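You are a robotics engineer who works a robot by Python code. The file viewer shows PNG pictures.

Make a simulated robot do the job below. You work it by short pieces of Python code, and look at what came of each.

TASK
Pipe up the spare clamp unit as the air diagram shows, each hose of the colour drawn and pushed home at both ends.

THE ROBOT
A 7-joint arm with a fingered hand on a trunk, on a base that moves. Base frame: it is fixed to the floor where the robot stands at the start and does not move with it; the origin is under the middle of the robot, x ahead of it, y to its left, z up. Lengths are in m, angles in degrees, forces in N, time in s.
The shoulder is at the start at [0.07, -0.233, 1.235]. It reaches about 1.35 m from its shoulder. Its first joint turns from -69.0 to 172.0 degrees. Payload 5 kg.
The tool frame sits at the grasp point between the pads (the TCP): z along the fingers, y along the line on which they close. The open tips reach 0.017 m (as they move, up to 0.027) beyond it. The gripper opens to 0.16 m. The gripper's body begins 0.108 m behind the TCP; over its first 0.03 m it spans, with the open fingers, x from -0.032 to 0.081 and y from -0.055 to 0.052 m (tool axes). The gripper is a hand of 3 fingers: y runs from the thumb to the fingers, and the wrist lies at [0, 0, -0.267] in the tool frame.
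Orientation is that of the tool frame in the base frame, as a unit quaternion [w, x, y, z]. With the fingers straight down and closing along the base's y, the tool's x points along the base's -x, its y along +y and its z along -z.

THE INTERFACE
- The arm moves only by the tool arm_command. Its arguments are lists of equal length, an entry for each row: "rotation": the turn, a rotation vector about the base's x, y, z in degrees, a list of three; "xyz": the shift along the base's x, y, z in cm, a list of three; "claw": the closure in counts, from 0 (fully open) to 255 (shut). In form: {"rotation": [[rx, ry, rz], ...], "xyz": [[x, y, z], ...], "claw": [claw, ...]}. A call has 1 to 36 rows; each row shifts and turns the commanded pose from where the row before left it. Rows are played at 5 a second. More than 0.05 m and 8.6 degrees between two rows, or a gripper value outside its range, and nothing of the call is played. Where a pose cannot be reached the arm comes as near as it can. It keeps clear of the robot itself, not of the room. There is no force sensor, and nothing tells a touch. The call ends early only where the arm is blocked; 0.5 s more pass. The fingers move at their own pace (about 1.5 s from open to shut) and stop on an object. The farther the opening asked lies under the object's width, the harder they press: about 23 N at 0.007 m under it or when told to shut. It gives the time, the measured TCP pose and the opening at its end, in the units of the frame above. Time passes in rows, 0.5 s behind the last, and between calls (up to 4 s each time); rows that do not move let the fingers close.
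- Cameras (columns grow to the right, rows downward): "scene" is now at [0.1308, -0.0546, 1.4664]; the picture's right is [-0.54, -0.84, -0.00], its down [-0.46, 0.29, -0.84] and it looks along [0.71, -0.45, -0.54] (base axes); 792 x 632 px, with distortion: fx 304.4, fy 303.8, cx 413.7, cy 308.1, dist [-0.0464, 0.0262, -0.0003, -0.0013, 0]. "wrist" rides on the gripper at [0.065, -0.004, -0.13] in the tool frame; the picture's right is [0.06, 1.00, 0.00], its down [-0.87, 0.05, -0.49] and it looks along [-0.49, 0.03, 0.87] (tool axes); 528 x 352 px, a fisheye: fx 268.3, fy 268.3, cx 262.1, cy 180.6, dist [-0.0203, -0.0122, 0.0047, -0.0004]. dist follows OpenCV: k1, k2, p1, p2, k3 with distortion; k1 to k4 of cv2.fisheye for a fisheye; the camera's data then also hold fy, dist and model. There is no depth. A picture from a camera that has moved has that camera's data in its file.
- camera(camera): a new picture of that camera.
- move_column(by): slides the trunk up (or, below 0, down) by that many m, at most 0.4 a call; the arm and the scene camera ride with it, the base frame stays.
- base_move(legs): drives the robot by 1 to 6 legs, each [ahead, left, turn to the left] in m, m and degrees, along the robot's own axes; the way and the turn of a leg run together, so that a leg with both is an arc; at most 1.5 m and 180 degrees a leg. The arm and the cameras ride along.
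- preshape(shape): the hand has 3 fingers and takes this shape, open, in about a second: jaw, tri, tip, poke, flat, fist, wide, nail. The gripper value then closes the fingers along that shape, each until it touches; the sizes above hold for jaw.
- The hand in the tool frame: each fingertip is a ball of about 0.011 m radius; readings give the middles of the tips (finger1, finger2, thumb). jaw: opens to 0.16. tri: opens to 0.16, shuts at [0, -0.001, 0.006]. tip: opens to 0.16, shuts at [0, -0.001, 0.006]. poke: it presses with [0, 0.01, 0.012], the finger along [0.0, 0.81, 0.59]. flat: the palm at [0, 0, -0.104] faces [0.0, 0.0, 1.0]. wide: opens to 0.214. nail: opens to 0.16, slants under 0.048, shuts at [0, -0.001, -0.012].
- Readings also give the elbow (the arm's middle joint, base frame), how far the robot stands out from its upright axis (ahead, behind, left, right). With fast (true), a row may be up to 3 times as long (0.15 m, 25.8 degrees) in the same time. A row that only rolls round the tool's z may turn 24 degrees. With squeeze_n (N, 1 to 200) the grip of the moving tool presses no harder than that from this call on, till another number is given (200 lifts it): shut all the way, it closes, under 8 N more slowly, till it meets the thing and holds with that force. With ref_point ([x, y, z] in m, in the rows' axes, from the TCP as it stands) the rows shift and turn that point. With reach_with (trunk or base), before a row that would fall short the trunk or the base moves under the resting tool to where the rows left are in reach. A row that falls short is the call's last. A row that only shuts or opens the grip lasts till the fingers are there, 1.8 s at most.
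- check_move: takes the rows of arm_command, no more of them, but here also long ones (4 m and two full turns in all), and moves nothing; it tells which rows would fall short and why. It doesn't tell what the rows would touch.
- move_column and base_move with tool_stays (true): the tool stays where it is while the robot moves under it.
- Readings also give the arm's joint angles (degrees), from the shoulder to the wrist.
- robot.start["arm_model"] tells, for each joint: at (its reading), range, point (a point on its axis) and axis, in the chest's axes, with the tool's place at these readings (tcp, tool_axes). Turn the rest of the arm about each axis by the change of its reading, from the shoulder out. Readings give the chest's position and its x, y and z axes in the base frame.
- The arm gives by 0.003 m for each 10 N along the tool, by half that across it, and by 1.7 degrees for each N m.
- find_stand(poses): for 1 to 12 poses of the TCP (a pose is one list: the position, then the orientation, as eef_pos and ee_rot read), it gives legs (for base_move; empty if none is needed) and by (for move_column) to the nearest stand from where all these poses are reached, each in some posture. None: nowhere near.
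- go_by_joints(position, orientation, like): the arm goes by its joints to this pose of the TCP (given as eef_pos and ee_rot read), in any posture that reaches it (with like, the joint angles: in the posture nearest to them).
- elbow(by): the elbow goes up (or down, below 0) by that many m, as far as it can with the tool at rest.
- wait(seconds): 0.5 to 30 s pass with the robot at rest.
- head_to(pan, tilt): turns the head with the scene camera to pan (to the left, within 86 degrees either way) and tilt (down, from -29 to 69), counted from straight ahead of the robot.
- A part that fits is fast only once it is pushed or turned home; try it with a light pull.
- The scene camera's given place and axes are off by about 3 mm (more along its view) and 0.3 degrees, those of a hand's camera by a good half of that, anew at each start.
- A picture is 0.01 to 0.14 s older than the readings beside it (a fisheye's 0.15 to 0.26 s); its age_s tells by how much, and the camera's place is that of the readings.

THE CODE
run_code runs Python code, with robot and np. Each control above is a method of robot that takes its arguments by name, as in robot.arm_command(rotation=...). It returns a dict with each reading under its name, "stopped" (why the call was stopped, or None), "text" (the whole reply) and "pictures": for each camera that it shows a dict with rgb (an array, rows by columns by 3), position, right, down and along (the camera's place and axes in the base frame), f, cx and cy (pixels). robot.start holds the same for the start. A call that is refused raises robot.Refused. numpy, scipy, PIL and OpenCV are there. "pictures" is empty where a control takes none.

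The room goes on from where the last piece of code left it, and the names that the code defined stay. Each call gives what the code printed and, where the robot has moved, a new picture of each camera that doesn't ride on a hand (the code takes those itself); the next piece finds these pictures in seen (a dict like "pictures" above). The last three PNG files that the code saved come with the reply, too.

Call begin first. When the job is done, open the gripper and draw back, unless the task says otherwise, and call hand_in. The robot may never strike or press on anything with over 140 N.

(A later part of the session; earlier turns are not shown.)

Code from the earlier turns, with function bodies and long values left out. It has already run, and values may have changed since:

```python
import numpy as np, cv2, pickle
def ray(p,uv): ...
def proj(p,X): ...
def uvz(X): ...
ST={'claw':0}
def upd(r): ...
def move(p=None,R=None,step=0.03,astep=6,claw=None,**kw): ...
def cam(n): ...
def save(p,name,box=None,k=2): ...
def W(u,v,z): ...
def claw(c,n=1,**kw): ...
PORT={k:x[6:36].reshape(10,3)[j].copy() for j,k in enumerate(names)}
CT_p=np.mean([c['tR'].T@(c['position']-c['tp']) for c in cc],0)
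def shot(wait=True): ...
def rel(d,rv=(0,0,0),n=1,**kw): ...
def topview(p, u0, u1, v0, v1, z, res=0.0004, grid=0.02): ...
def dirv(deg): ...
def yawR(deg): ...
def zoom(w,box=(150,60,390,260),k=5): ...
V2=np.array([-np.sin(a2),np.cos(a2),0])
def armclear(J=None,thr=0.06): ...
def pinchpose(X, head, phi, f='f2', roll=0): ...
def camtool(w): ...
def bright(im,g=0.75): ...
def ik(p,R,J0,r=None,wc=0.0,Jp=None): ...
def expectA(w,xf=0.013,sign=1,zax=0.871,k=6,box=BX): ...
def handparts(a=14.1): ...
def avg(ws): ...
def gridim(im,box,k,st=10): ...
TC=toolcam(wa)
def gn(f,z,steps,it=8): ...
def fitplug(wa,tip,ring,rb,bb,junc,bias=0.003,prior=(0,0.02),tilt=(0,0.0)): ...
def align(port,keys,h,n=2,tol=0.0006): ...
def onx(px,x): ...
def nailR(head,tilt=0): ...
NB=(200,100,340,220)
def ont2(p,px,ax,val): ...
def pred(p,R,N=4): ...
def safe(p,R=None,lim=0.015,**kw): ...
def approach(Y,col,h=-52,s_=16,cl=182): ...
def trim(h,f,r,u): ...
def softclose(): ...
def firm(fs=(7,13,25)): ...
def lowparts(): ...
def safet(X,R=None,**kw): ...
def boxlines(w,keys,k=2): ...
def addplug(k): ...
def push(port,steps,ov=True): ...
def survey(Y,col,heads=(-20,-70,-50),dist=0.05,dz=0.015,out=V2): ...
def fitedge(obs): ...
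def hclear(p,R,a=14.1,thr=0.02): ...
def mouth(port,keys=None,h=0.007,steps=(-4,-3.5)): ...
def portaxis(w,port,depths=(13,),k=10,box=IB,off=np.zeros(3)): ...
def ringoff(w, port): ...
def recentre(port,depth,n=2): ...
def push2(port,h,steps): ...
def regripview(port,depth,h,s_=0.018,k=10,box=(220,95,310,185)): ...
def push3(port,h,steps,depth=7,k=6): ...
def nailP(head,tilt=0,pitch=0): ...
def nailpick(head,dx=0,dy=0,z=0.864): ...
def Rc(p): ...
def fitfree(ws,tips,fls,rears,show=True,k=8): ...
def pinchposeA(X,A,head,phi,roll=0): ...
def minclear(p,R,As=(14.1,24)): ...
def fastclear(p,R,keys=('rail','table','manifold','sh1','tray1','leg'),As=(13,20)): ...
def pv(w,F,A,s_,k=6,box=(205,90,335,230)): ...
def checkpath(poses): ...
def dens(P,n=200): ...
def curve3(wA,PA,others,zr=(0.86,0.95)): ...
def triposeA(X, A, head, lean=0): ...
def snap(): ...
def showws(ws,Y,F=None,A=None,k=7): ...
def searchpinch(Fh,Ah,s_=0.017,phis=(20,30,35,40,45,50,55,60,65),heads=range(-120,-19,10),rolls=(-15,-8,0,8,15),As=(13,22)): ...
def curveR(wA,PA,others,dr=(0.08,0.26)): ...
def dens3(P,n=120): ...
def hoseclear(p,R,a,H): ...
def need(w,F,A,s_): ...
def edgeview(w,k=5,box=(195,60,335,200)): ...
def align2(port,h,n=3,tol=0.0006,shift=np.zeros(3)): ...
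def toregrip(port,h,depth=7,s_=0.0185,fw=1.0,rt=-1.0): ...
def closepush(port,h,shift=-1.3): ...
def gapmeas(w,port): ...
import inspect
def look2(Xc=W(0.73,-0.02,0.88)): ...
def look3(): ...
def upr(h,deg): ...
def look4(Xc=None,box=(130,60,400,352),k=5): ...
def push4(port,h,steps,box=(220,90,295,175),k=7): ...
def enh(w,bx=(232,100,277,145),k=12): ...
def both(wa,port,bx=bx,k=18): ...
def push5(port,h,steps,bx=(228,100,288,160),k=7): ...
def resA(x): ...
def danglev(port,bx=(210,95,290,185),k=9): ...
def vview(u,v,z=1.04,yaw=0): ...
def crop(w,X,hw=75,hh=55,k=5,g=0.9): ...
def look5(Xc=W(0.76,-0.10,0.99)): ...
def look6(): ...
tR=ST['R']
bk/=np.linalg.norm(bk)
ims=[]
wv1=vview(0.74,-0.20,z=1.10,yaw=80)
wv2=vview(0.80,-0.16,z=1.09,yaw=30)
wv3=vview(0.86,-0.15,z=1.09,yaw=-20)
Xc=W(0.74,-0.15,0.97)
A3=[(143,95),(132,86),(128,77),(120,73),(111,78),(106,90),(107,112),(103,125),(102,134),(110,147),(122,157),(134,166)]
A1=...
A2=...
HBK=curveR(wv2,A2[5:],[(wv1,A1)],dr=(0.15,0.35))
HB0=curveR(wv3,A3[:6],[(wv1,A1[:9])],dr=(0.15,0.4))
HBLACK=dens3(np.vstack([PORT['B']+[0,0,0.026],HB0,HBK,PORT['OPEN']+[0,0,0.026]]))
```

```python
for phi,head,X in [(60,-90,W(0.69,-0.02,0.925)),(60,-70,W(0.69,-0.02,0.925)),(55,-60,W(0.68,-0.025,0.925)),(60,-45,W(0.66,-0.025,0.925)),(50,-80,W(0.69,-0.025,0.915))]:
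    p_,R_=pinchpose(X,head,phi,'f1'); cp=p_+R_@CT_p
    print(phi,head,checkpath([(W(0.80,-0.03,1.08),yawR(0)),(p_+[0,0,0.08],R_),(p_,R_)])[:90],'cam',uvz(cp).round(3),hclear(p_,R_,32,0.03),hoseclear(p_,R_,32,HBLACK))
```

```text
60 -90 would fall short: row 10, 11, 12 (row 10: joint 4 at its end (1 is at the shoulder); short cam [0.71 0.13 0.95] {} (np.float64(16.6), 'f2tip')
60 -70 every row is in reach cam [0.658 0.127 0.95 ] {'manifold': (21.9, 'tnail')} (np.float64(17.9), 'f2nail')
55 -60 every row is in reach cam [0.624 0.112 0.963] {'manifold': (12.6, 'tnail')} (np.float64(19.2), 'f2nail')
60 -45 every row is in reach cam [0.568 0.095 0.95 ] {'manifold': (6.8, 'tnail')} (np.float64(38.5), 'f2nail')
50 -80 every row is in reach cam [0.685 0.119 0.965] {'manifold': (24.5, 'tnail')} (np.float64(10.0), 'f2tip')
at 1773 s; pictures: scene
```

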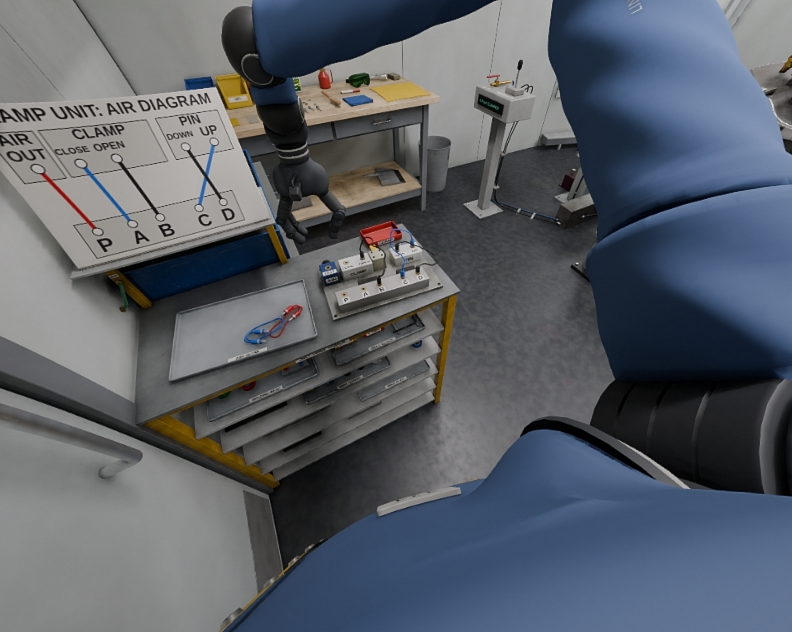

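```python
def seatview(w,ports,res=0.00012,gain=0.7):
    ims=[]
    for k_ in ports:
        P=PORT[k_]; d=P-w['position']; el=np.degrees(np.arctan2(-d[2],np.hypot(d[0],d[1]))); dist=np.linalg.norm(d); d[2]=0; d/=np.linalg.norm(d); r_=np.cross(d,[0,0,1.])
        xs=np.arange(-0.014,0.014,res); zs=np.arange(0.034,-0.010,-res); Xg_,Zg_=np.meshgrid(xs,zs)
        q=proj(w,P+Xg_.reshape(-1,1)*r_+Zg_.reshape(-1,1)*np.array([0,0,1.])).reshape(*Xg_.shape,2).astype(np.float32)
        im=bright(cv2.remap(w['rgb'],q[...,0],q[...,1],cv2.INTER_CUBIC),gain).copy()
        for z_ in (0,0.005,0.01,0.026): cv2.line(im,(0,int((0.034-z_)/res)),(14,int((0.034-z_)/res)),(255,0,0),1)
        cv2.putText(im,'%s %.0fdeg %.2fm'%(k_,el,dist),(4,14),0,0.45,(0,160,0),1); ims.append(im)
    return np.hstack(ims)
p_,R_=pinchpose(W(0.68,-0.005,0.935),-70,60,'f1'); print(hclear(p_,R_,55,0.04))
safe(W(0.80,-0.03,1.08),yawR(0)); claw(130)
safe(p_+[0,0,0.06]+V2*0.01,R_); safe(p_,R_)
ws1=avg([shot() for i in range(6)])
save(bright(zoom(ws1,(100,80,430,300),4),0.8),'a.png',k=1); save(seatview(ws1,['B','C','D','OPEN','DOWN','UP']),'b.png',k=1.2)
```

```text
{'manifold': (34.4, 'tnail')}
at [ 0.7335 -0.3208  1.081 ] err mm [0.2 0.3 1. ] deg 0.5 w 0.0535 J [122.0, 32.8, -118.4, 119.3, -68.2, 17.9, 84.6]
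claw 130 w 0.0774 [[0.0157, 0.0487, 0.0061], [-0.0148, 0.0489, 0.0064], [0.0007, -0.0515, 0.0053]]
at [ 0.6527 -0.2624  1.0205] err mm [ 21.8 -19.3  16.8] deg 14.4 w 0.0777 J [127.2, 59.6, -146.1, 144.3, -27.0, -40.6, 65.1]
at [ 0.6289 -0.2532  0.9445] err mm [ 1.  -0.5  0.8] deg 0.2 w 0.0778 J [99.7, 71.4, -145.5, 141.1, 23.7, -45.3, 11.9]
at 1783 s; pictures: scene, a.png, b.png
```

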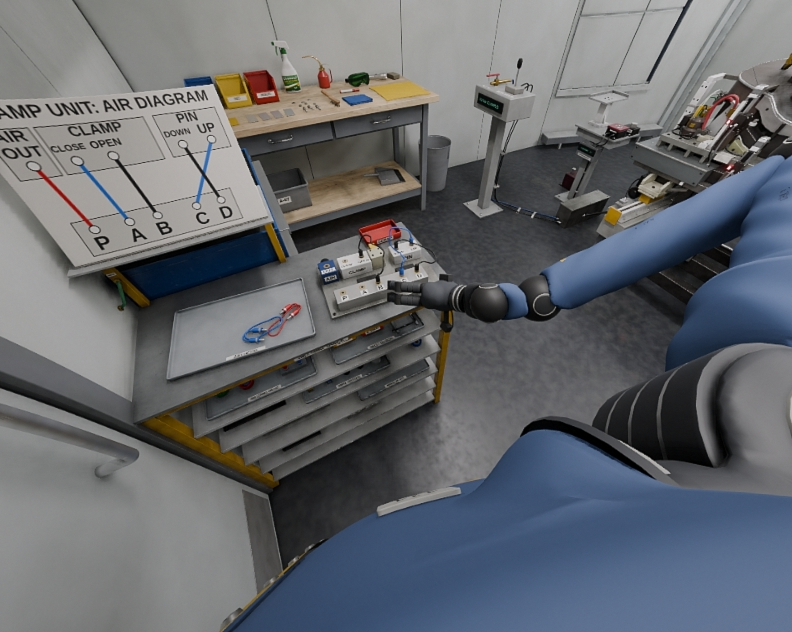

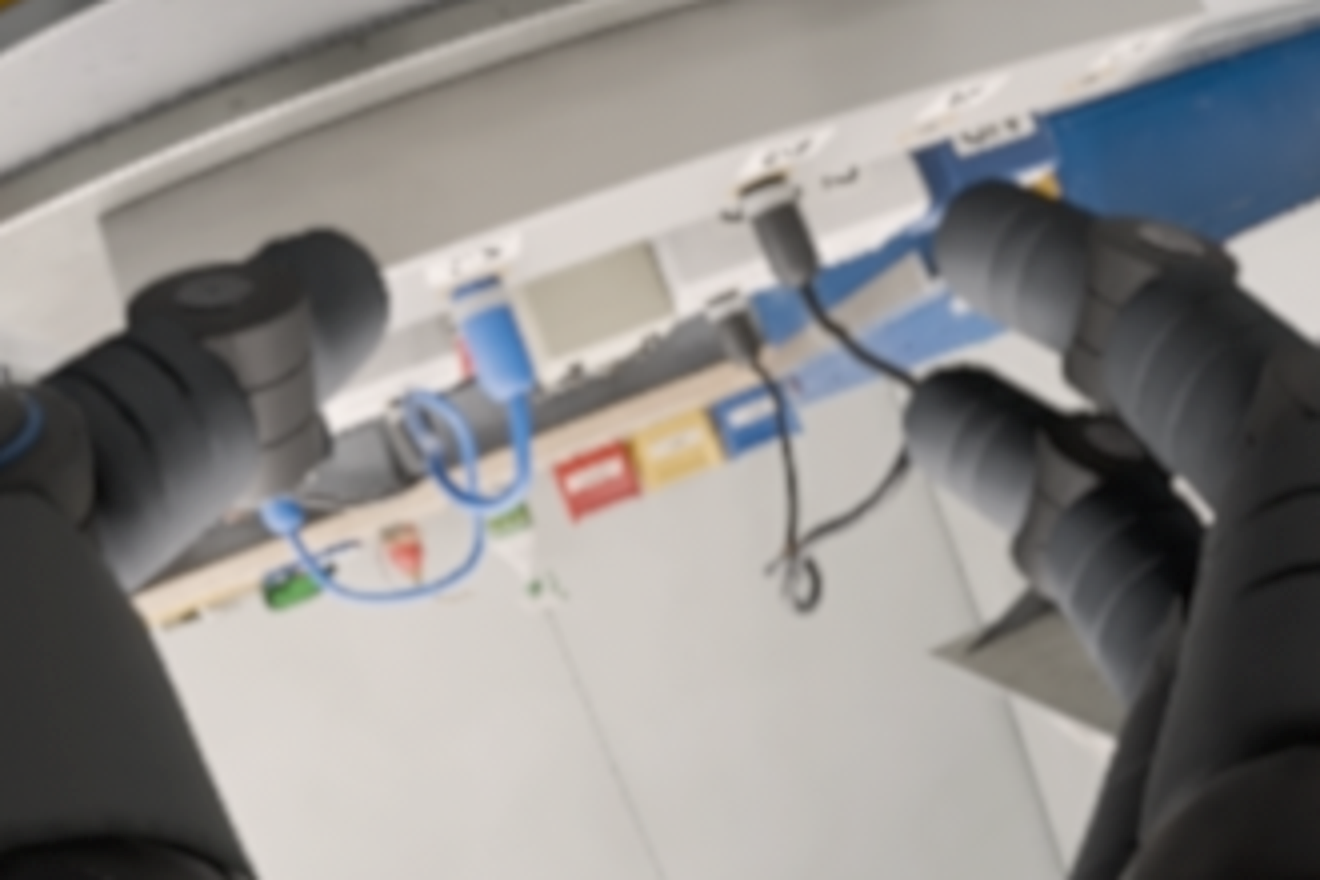

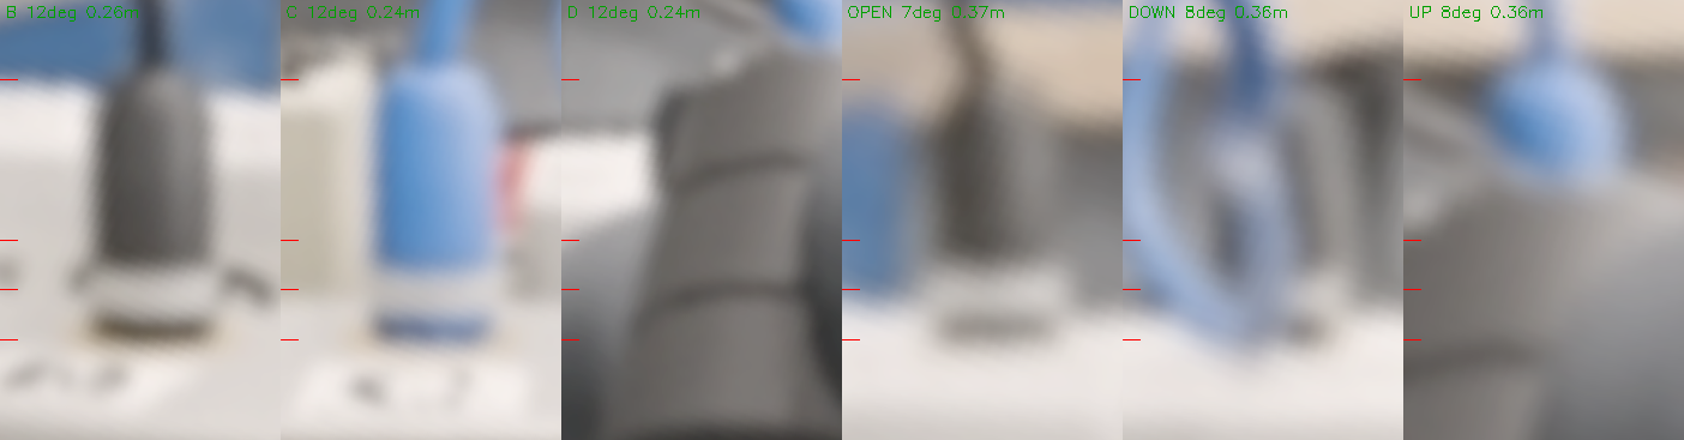

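```python
print(checkpath([(W(0.76,0.02,0.99),upr(-60,25)),(W(0.82,0.0,1.06),yawR(0))]))
rel(V2*0.025+[0,0,0.01],n=2)
safe(W(0.76,0.02,0.99),upr(-60,25)); safe(W(0.83,0.0,1.06),yawR(-5))
r=upd(robot.move_column(by=-0.10,tool_stays=True)); print(r['joint angles'],r['chest position'],uvz(ST['p']))
for X in (W(0.95,0.0,1.03),W(1.07,-0.04,1.0)): print(pred(X,yawR(-5)))
```

```text
every row is in reach
at [ 0.7138 -0.2603  0.9899] err mm [-0.6 -0.4 -0.1] deg 0.5 w 0.0778 J [114.7, 41.9, -120.2, 129.1, -63.8, 2.3, 84.4]
at [ 0.7714 -0.3029  1.0613] err mm [-0.8  1.3  1.3] deg 0.2 w 0.0778 J [118.8, 30.9, -115.7, 122.5, -68.7, 15.2, 95.2]
[126.2, 31.5, -112.3, 121.1, -72.4, 24.6, 93.6] [1.083, 0.2474, 1.2377] [ 0.829  -0.0002  1.0615]
({}, array([ 121.,   20., -110.,  116.,  -69.,   23.,  101.]))
({}, array([ 117.,    7., -110.,  102.,  -68.,   23.,  101.]))
at 1790 s; pictures: scene
```

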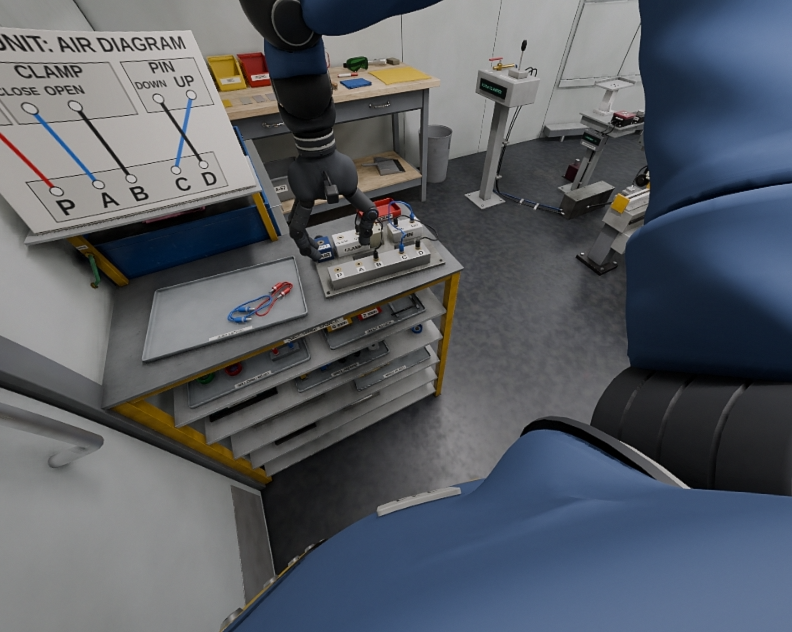

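```python
safe(W(0.95,-0.01,1.02),yawR(-5)); safe(W(1.04,-0.12,0.97),yawR(-5))
wt1=avg([shot(),shot()])
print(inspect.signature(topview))
save(topview(wt1,0.93,1.17,-0.20,0.0,0.871,res=0.0002),'a.png',k=1); save(wt1,'b.png',k=2)
```

```text
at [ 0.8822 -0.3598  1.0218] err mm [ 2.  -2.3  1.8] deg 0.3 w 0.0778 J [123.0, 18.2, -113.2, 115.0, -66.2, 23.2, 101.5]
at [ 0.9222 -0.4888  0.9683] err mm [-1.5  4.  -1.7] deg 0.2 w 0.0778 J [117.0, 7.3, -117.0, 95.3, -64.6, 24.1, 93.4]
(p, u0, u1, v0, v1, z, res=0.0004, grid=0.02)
at 1794 s; pictures: scene, a.png, b.png
```

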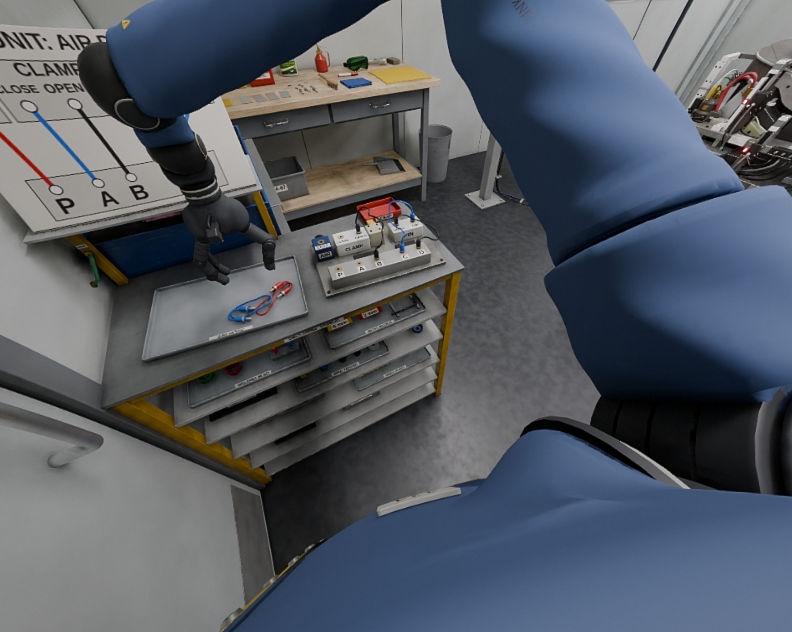

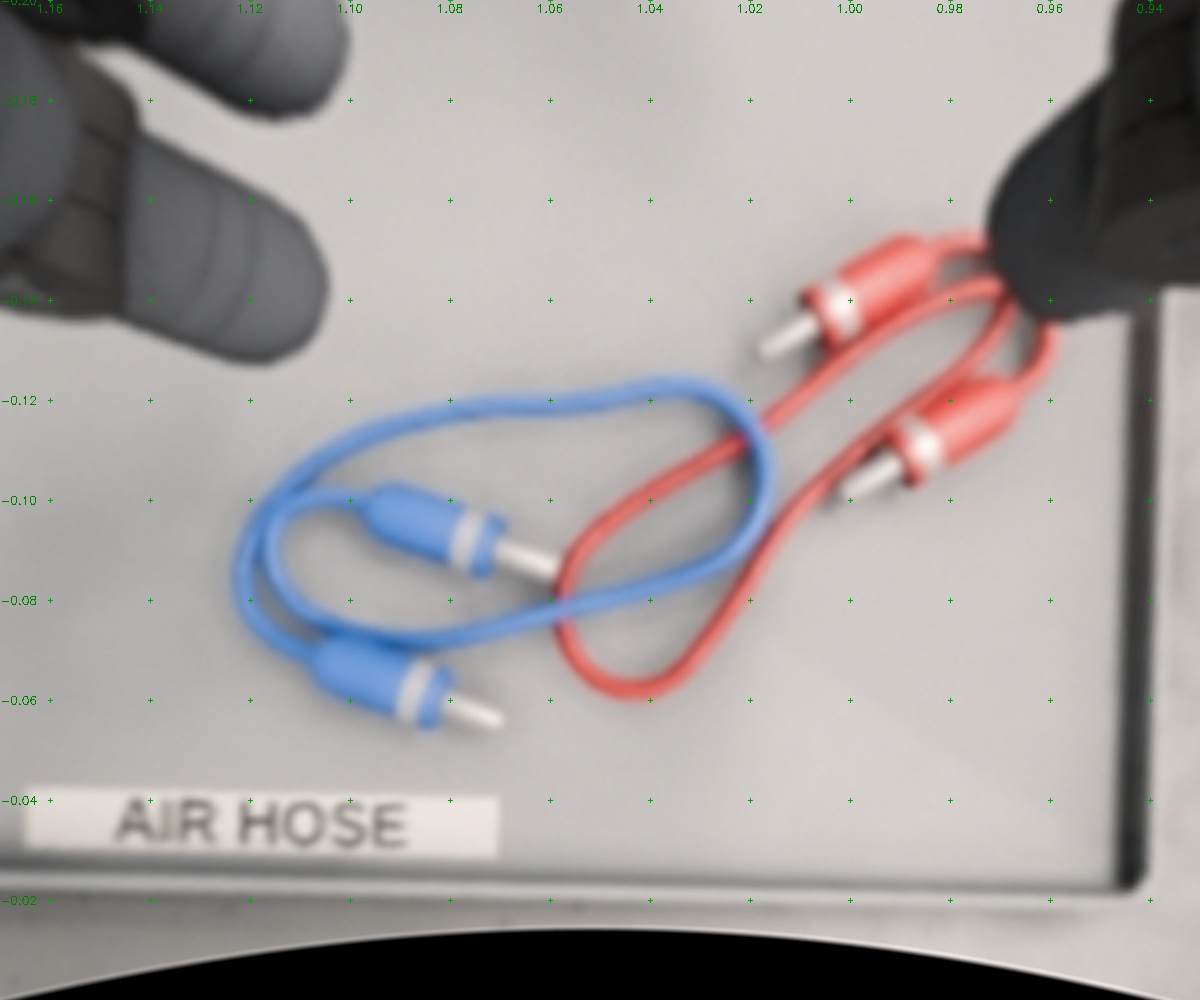

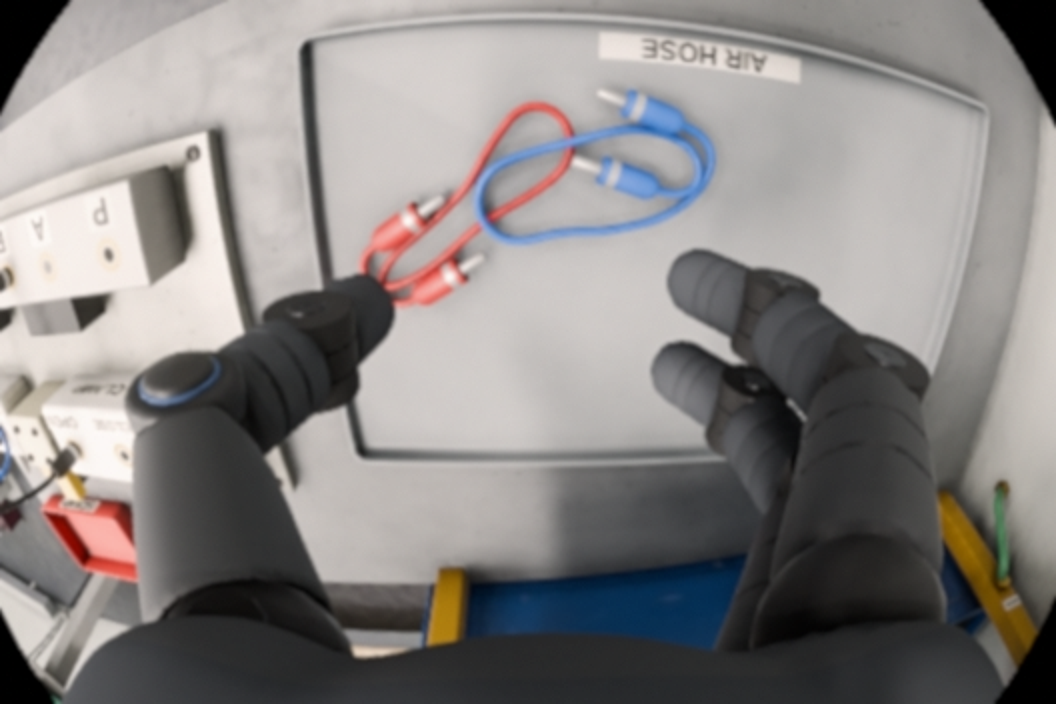

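```python
upd(robot.preshape(shape='nail')); claw(226,n=2,squeeze_n=5)
head=163; Xp=W(1.0705,-0.0905,0.895)-dirv(head)*0.0125
Rn=nailR(head,0); print(pred(Xp+[0,0,0.04],Rn))
safe(Xp+[0,0,0.04],Rn); safe(Xp,Rn,step=0.015)
w=shot(); a=expectA(w,xf=0.0115,box=NB); save(a,'a.png',k=1); print(NB)
save(topview(w,1.02,1.15,-0.15,-0.03,0.871,res=0.00015),'b.png',k=1)
```

```text
claw 226 w 0.0187 [[0.0154, 0.0199, -0.0111], [-0.0147, 0.0201, -0.0122], [-0.0001, -0.0209, -0.0127]]
({}, array([ 121.,   -0., -127.,   96.,  -50.,   28.,   24.]))
at [ 0.9732 -0.4831  0.9352] err mm [0.6 1.2 0.2] deg 0.4 w 0.0187 J [121.5, -0.3, -126.2, 96.4, -50.9, 27.6, 24.2]
pred {'h_table': 0.015} [ 118.   -0. -128.   96.  -49.   25.   24.]
at [ 0.9729 -0.4833  0.8969] err mm [0.3 1.  1.9] deg 0.3 w 0.0187 J [118.5, -0.5, -127.0, 96.5, -50.0, 23.9, 24.5]
tcp over [ 1.0835 -0.0938  0.8957]
(200, 100, 340, 220)
at 1804 s; pictures: scene, a.png, b.png
```

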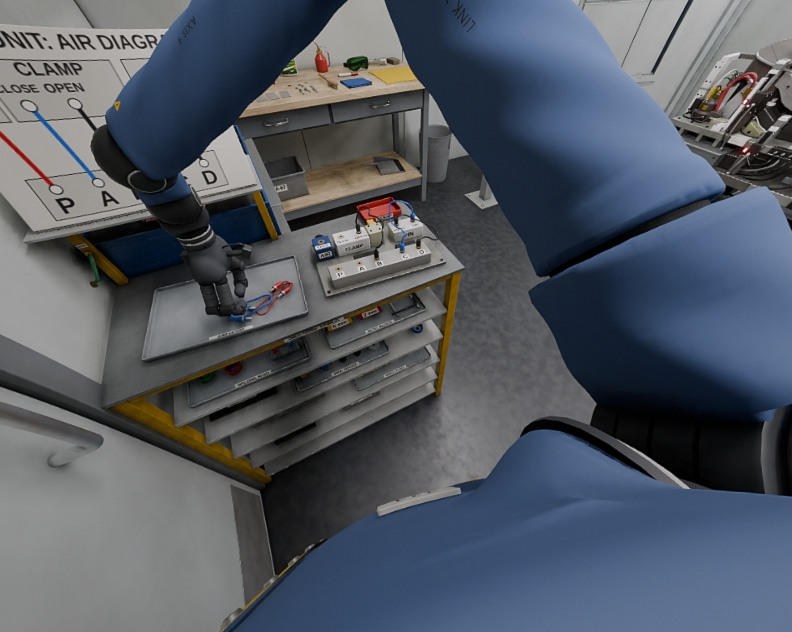

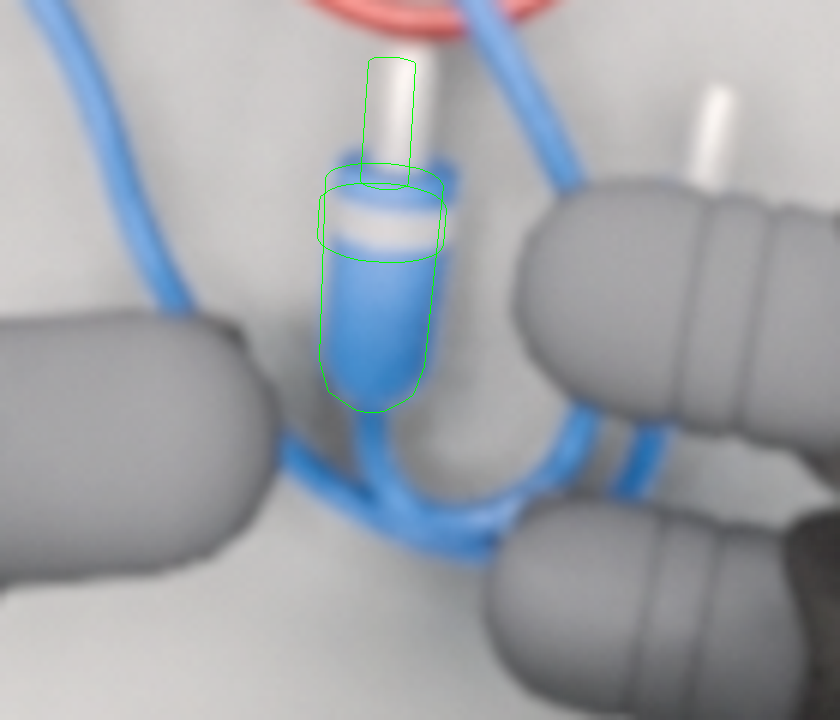

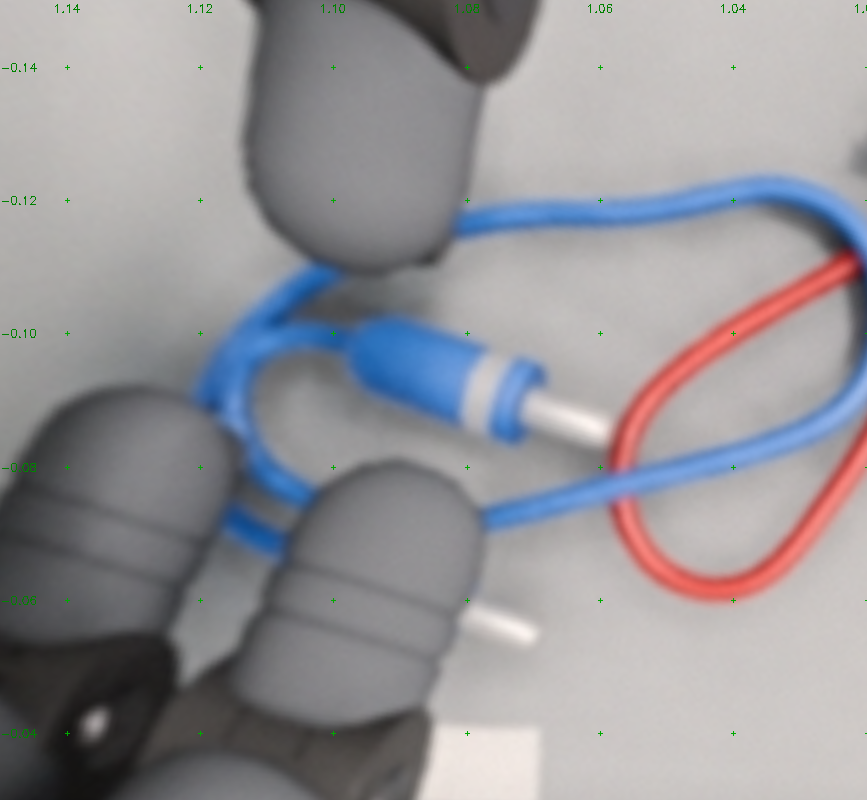

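```python
Hn=handparts(20); print({k_:(v.mean(0)*1e3).round(1).tolist() for k_,v in Hn.items() if k_[:2] in('f1','tt','td','tm','tn')})
save(gridim(bright(zoom(w,(110,90,430,290),5),0.8),(110,90,430,290),5,20),'a.png',k=1)
s=avg([cam('scene') for i in range(3)]); q=proj(s,ST['p']).astype(int); save(bright(zoom(s,(q[0]-40,q[1]-50,q[0]+40,q[1]+25),10),0.55),'b.png',k=1)
```

```text
{'f1tip': [15.0, 19.2, 5.8], 'f1nail': [15.0, 17.3, 18.3], 'f1dj': [15.0, 37.5, -11.6], 'f1mj': [15.0, 52.0, -47.0], 'f1b': [15.0, 36.0, -103.0], 'ttip': [-0.0, -20.8, 5.0], 'tnail': [0.0, -25.5, 18.4], 'tdj': [0.0, -34.0, -17.0], 'tmj': [-0.0, -56.5, -49.0], 'f1prox': [15.0, 44.0, -75.0]}
at 1804 s; pictures: a.png, b.png
```

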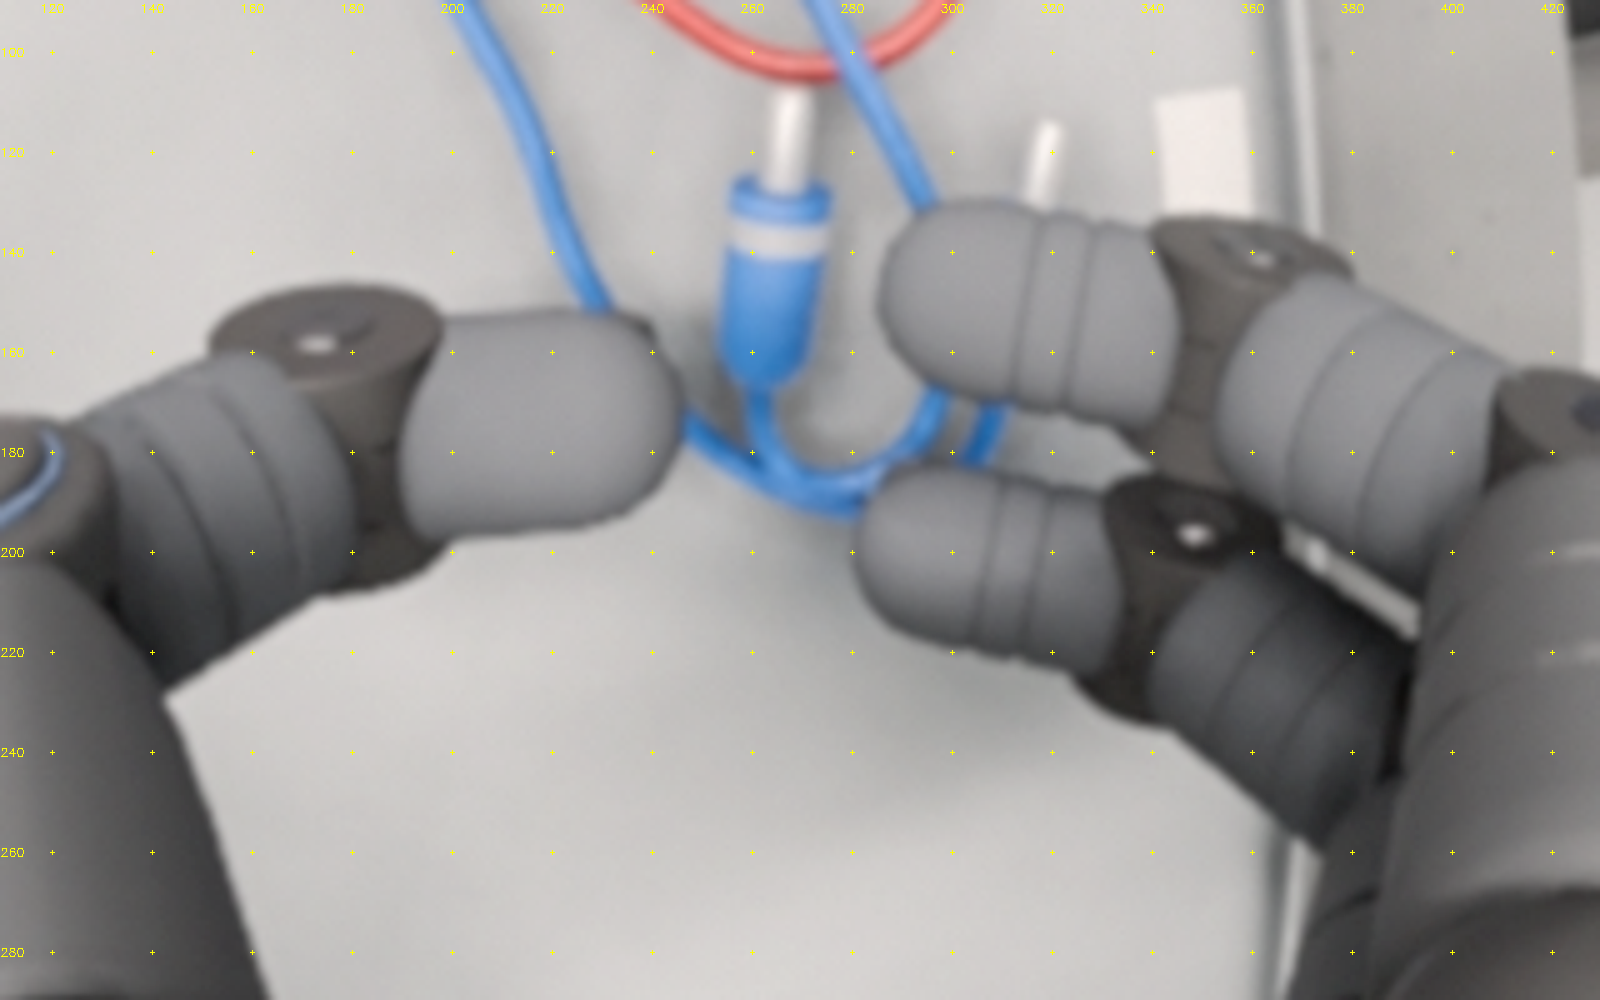

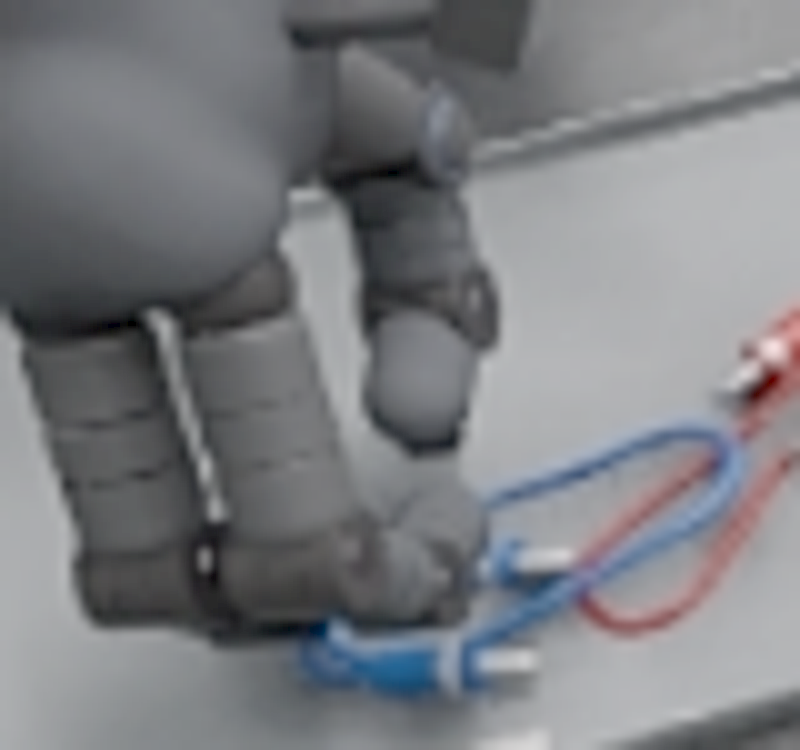

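```python
for nm,px,x in (('f1dj',(361,141),0.026),('f2dj',(348,196),-0.004),('tdj',(173,158),0.012),('f1mj',(428,172),0.027)):
    d=ray(TC,np.array(px,float)); t=(x-CT_p[0])/d[0]; print(nm,((CT_p+t*d)*1e3).round(1))
```

```text
f1dj [ 26.   44.3 -22.7]
f2dj [ -4.   43.7 -24. ]
tdj [ 12.  -44.4 -23.7]
f1mj [ 27.   64.6 -53.3]
at 1804 s; pictures: none, as the robot has not moved
```

```python
rel([0,0,0.02],n=2); upd(robot.preshape(shape='tip')); claw(130,n=2)
t=np.array(ST['r']['fingertips']); Fi=W(1.0705,-0.0905,0); ex,ey=dirv(163),dirv(73)
Rn=nailR(163,0)
Xf=Fi+ex*(-0.010)+ey*0.0165+[0,0,0.8645+0.0175]   # centre of finger 1's ball
p_=Xf-Rn@t[0]; print(uvz(p_),'thumb',uvz(p_+Rn@t[2]),armclear(ik(p_,Rn,np.array(ST['r']['joint angles']))[0],0.06))
safe(p_+[0,0,0.02],Rn,step=0.012); move(p_,Rn,step=0.005)
w=shot(); tp,tR=camtool(w); print(uvz(tp+tR@t[0]))
save(bright(zoom(w,(200,60,440,240),5),0.8),'a.png',k=1)
```

```text
claw 130 w 0.0774 [[0.0145, 0.0491, 0.0059], [-0.0147, 0.0493, 0.006], [0.0001, -0.0509, 0.0048]]
[ 1.0844 -0.1288  0.8879] thumb [ 1.0694 -0.1775  0.8831] {}
at [ 0.9596 -0.5174  0.9062] err mm [-2.1 -0.1 -1.7] deg 0.3 w 0.0779 J [118.4, -1.6, -128.3, 91.0, -50.6, 27.7, 20.8]
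at [ 0.9633 -0.5188  0.8876] err mm [ 1.6 -1.5 -0.3] deg 0.6 w 0.0779 J [117.2, -1.8, -128.8, 91.2, -49.6, 26.1, 21.8]
[ 1.0864 -0.0788  0.8832]
at 1811 s; pictures: scene, a.png
```

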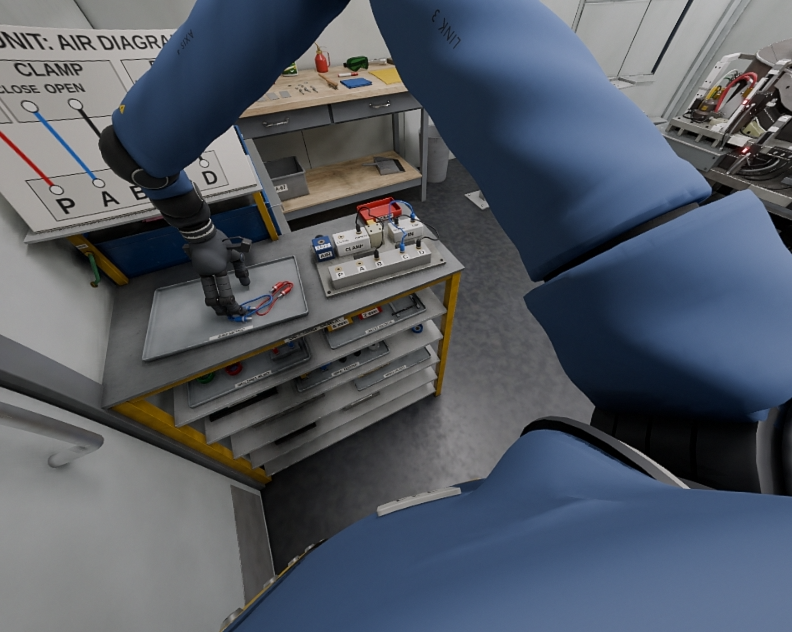

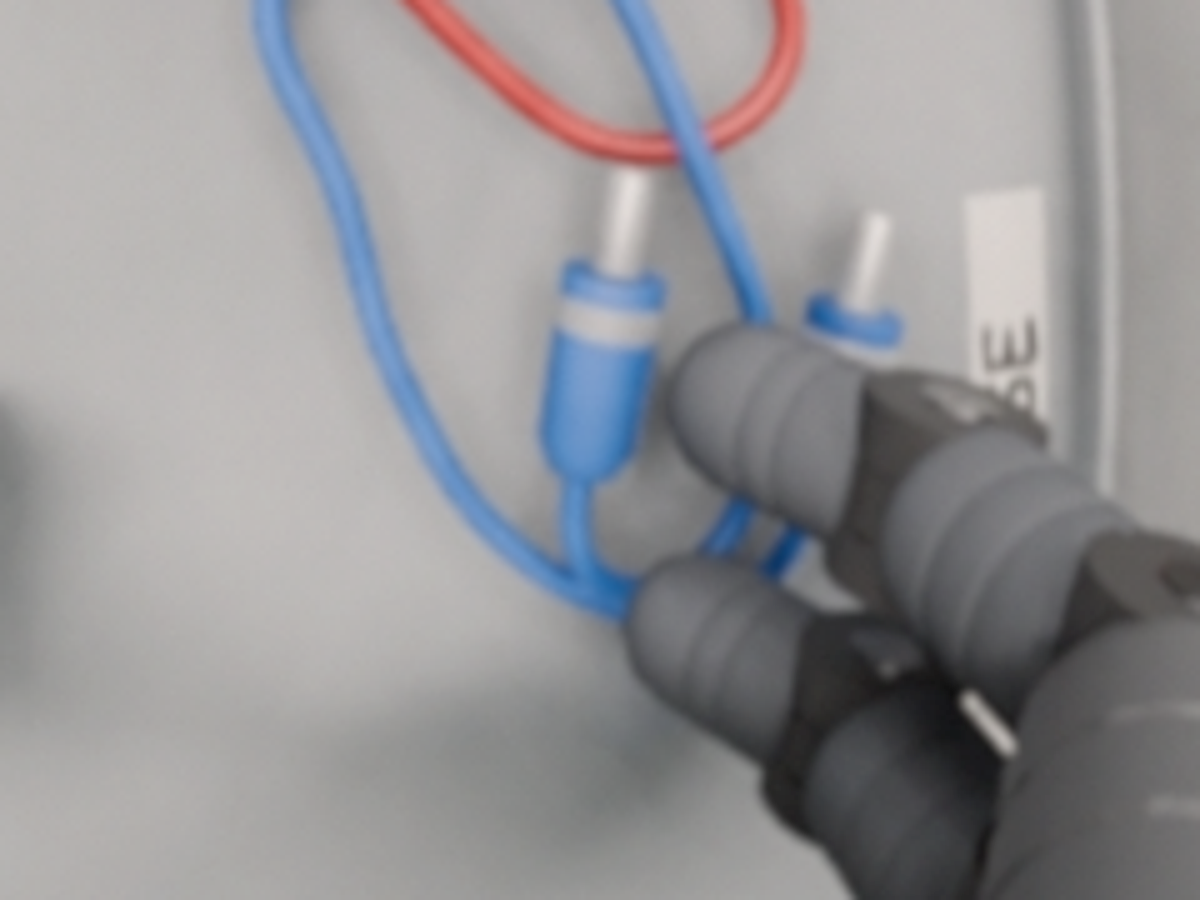

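```python
rel(ey*0.013+[0,0,-0.0005],n=4); w0=shot()
rel(ey*0.013,n=4); w1=shot()
rel(-ey*0.004+[0,0,0.035],n=3); w2=shot()
save(np.hstack([bright(zoom(w_,(220,60,420,240),3),0.8) for w_ in (w0,w1,w2)]),'a.png',k=1)
save(topview(w2,1.0,1.15,-0.15,-0.01,0.871,res=0.00015),'b.png',k=1)
```

```text
at 1817 s; pictures: scene, a.png, b.png
```

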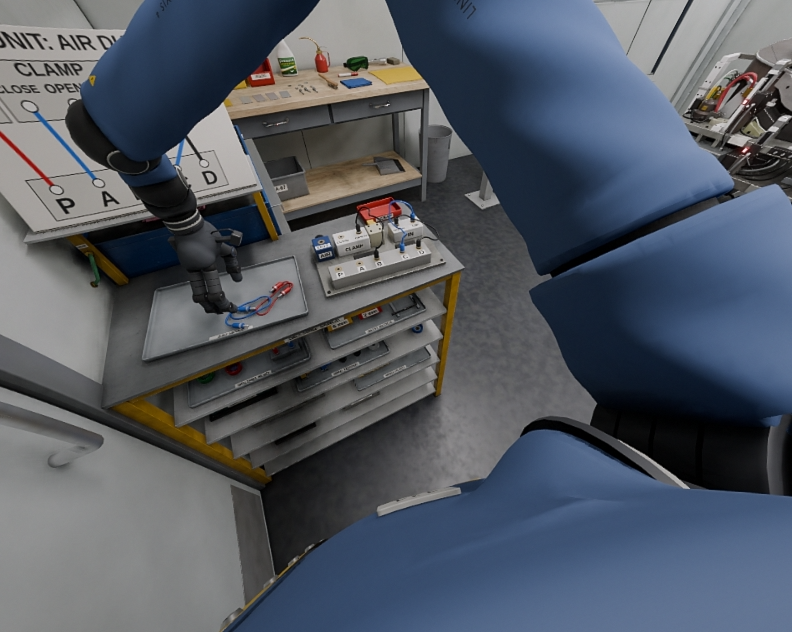

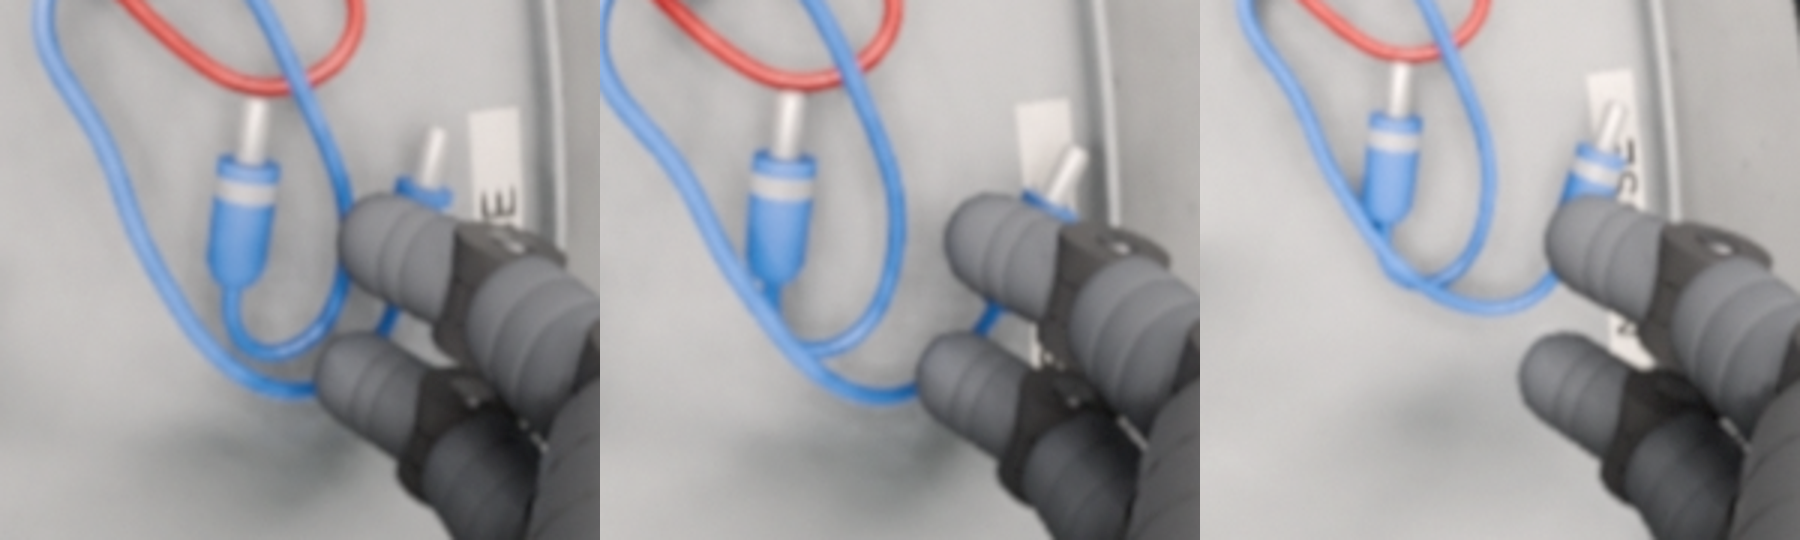

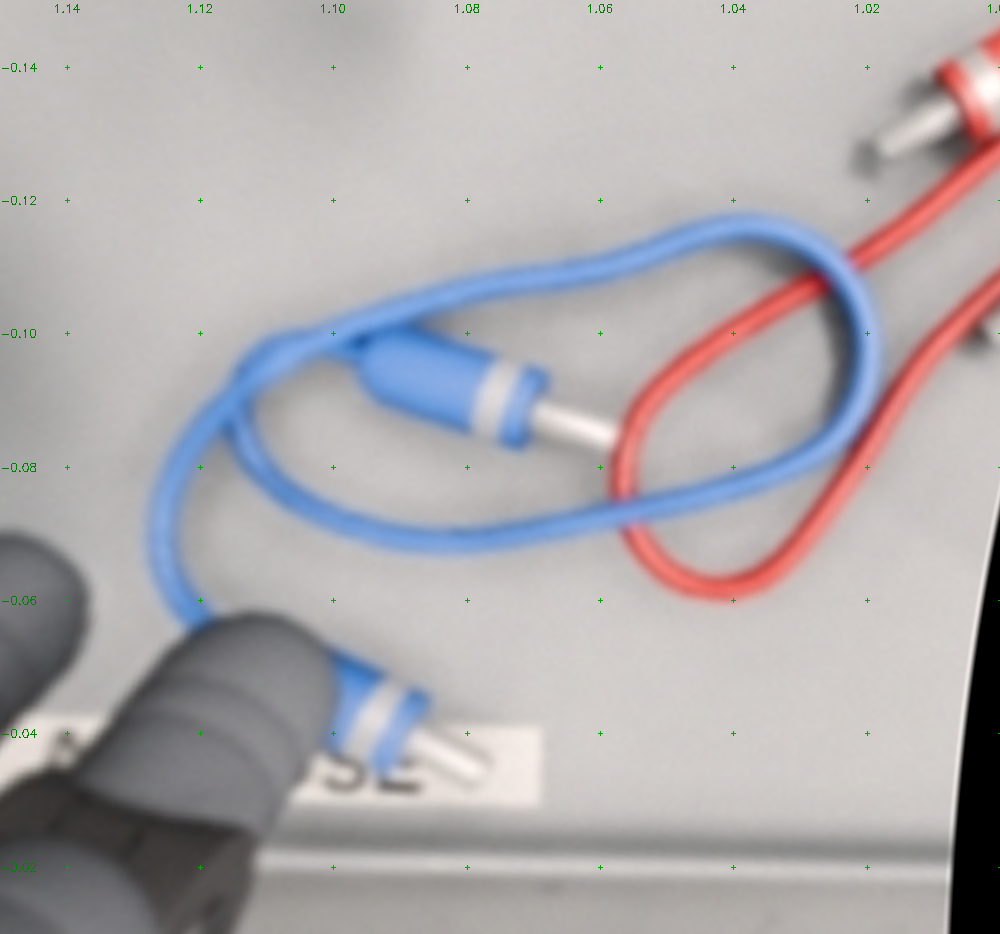

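```python
upd(robot.preshape(shape='nail')); claw(228,n=2,squeeze_n=5)
head=163.5; Xp=W(1.0700,-0.0885,0.893)-dirv(head)*0.008
Rn=nailR(head,0); safe(Xp,Rn,step=0.012)
w=shot(); a=expectA(w,xf=0.008,box=NB); save(a,'a.png',k=1)
```

```text
claw 228 w 0.0163 [[0.0153, 0.018, -0.0118], [-0.0147, 0.0191, -0.0122], [-0.0004, -0.0198, -0.0132]]
pred {'h_table': 0.013} [ 118.   -0. -128.   97.  -49.   24.   24.]
at [ 0.968  -0.48    0.8924] err mm [-1.4 -0.6 -0.6] deg 0.1 w 0.0165 J [118.4, -0.2, -127.4, 96.9, -49.9, 24.0, 23.9]
tcp over [ 1.0755 -0.0919  0.8921]
at 1823 s; pictures: scene, a.png
```

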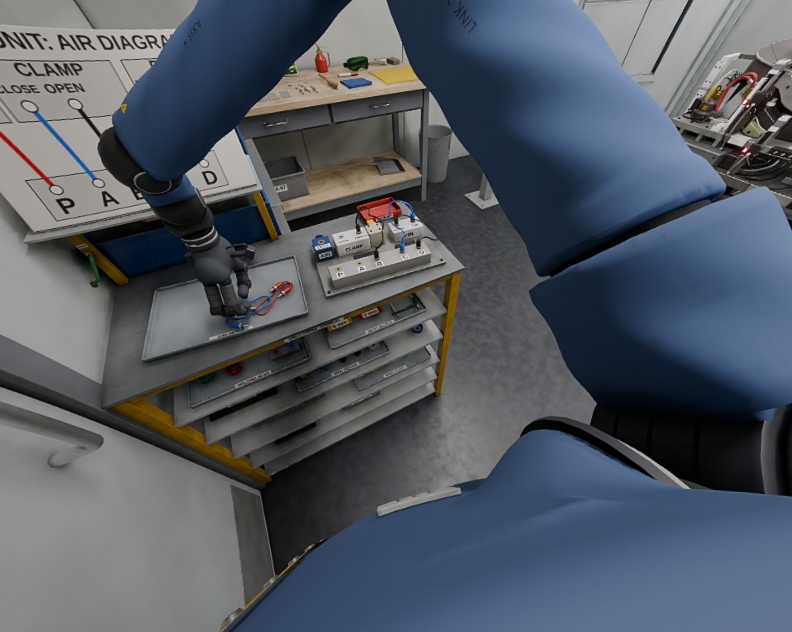

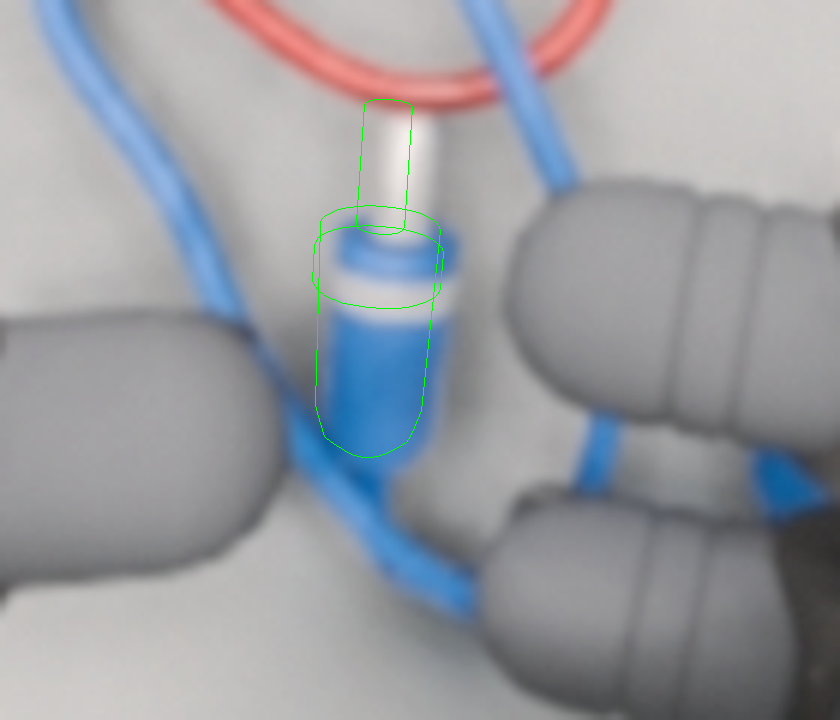

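```python
rel(dirv(head)*(-0.0015)+dirv(head-90)*0.0025+[0,0,0.877-ST['p'][2]],n=3); w0=shot(); a=expectA(w0,xf=0.008,box=NB,k=6)
rel([0,0,0.8655-camtool(w0)[0][2]],n=4); w1=shot(); b=expectA(w1,xf=0.008,box=NB,k=6); print(w1['tips'],ST['p'])
save(np.hstack([a,b]),'a.png',k=1)
```

```text
tcp over [ 1.0774 -0.0884  0.8759]
tcp over [ 1.0787 -0.0872  0.868 ]
[[ 0.0147  0.0194 -0.0119]
 [-0.0147  0.0191 -0.0122]
 [-0.0004 -0.0198 -0.0132]] [ 0.9709 -0.477   0.8677]
at 1826 s; pictures: scene, a.png
```

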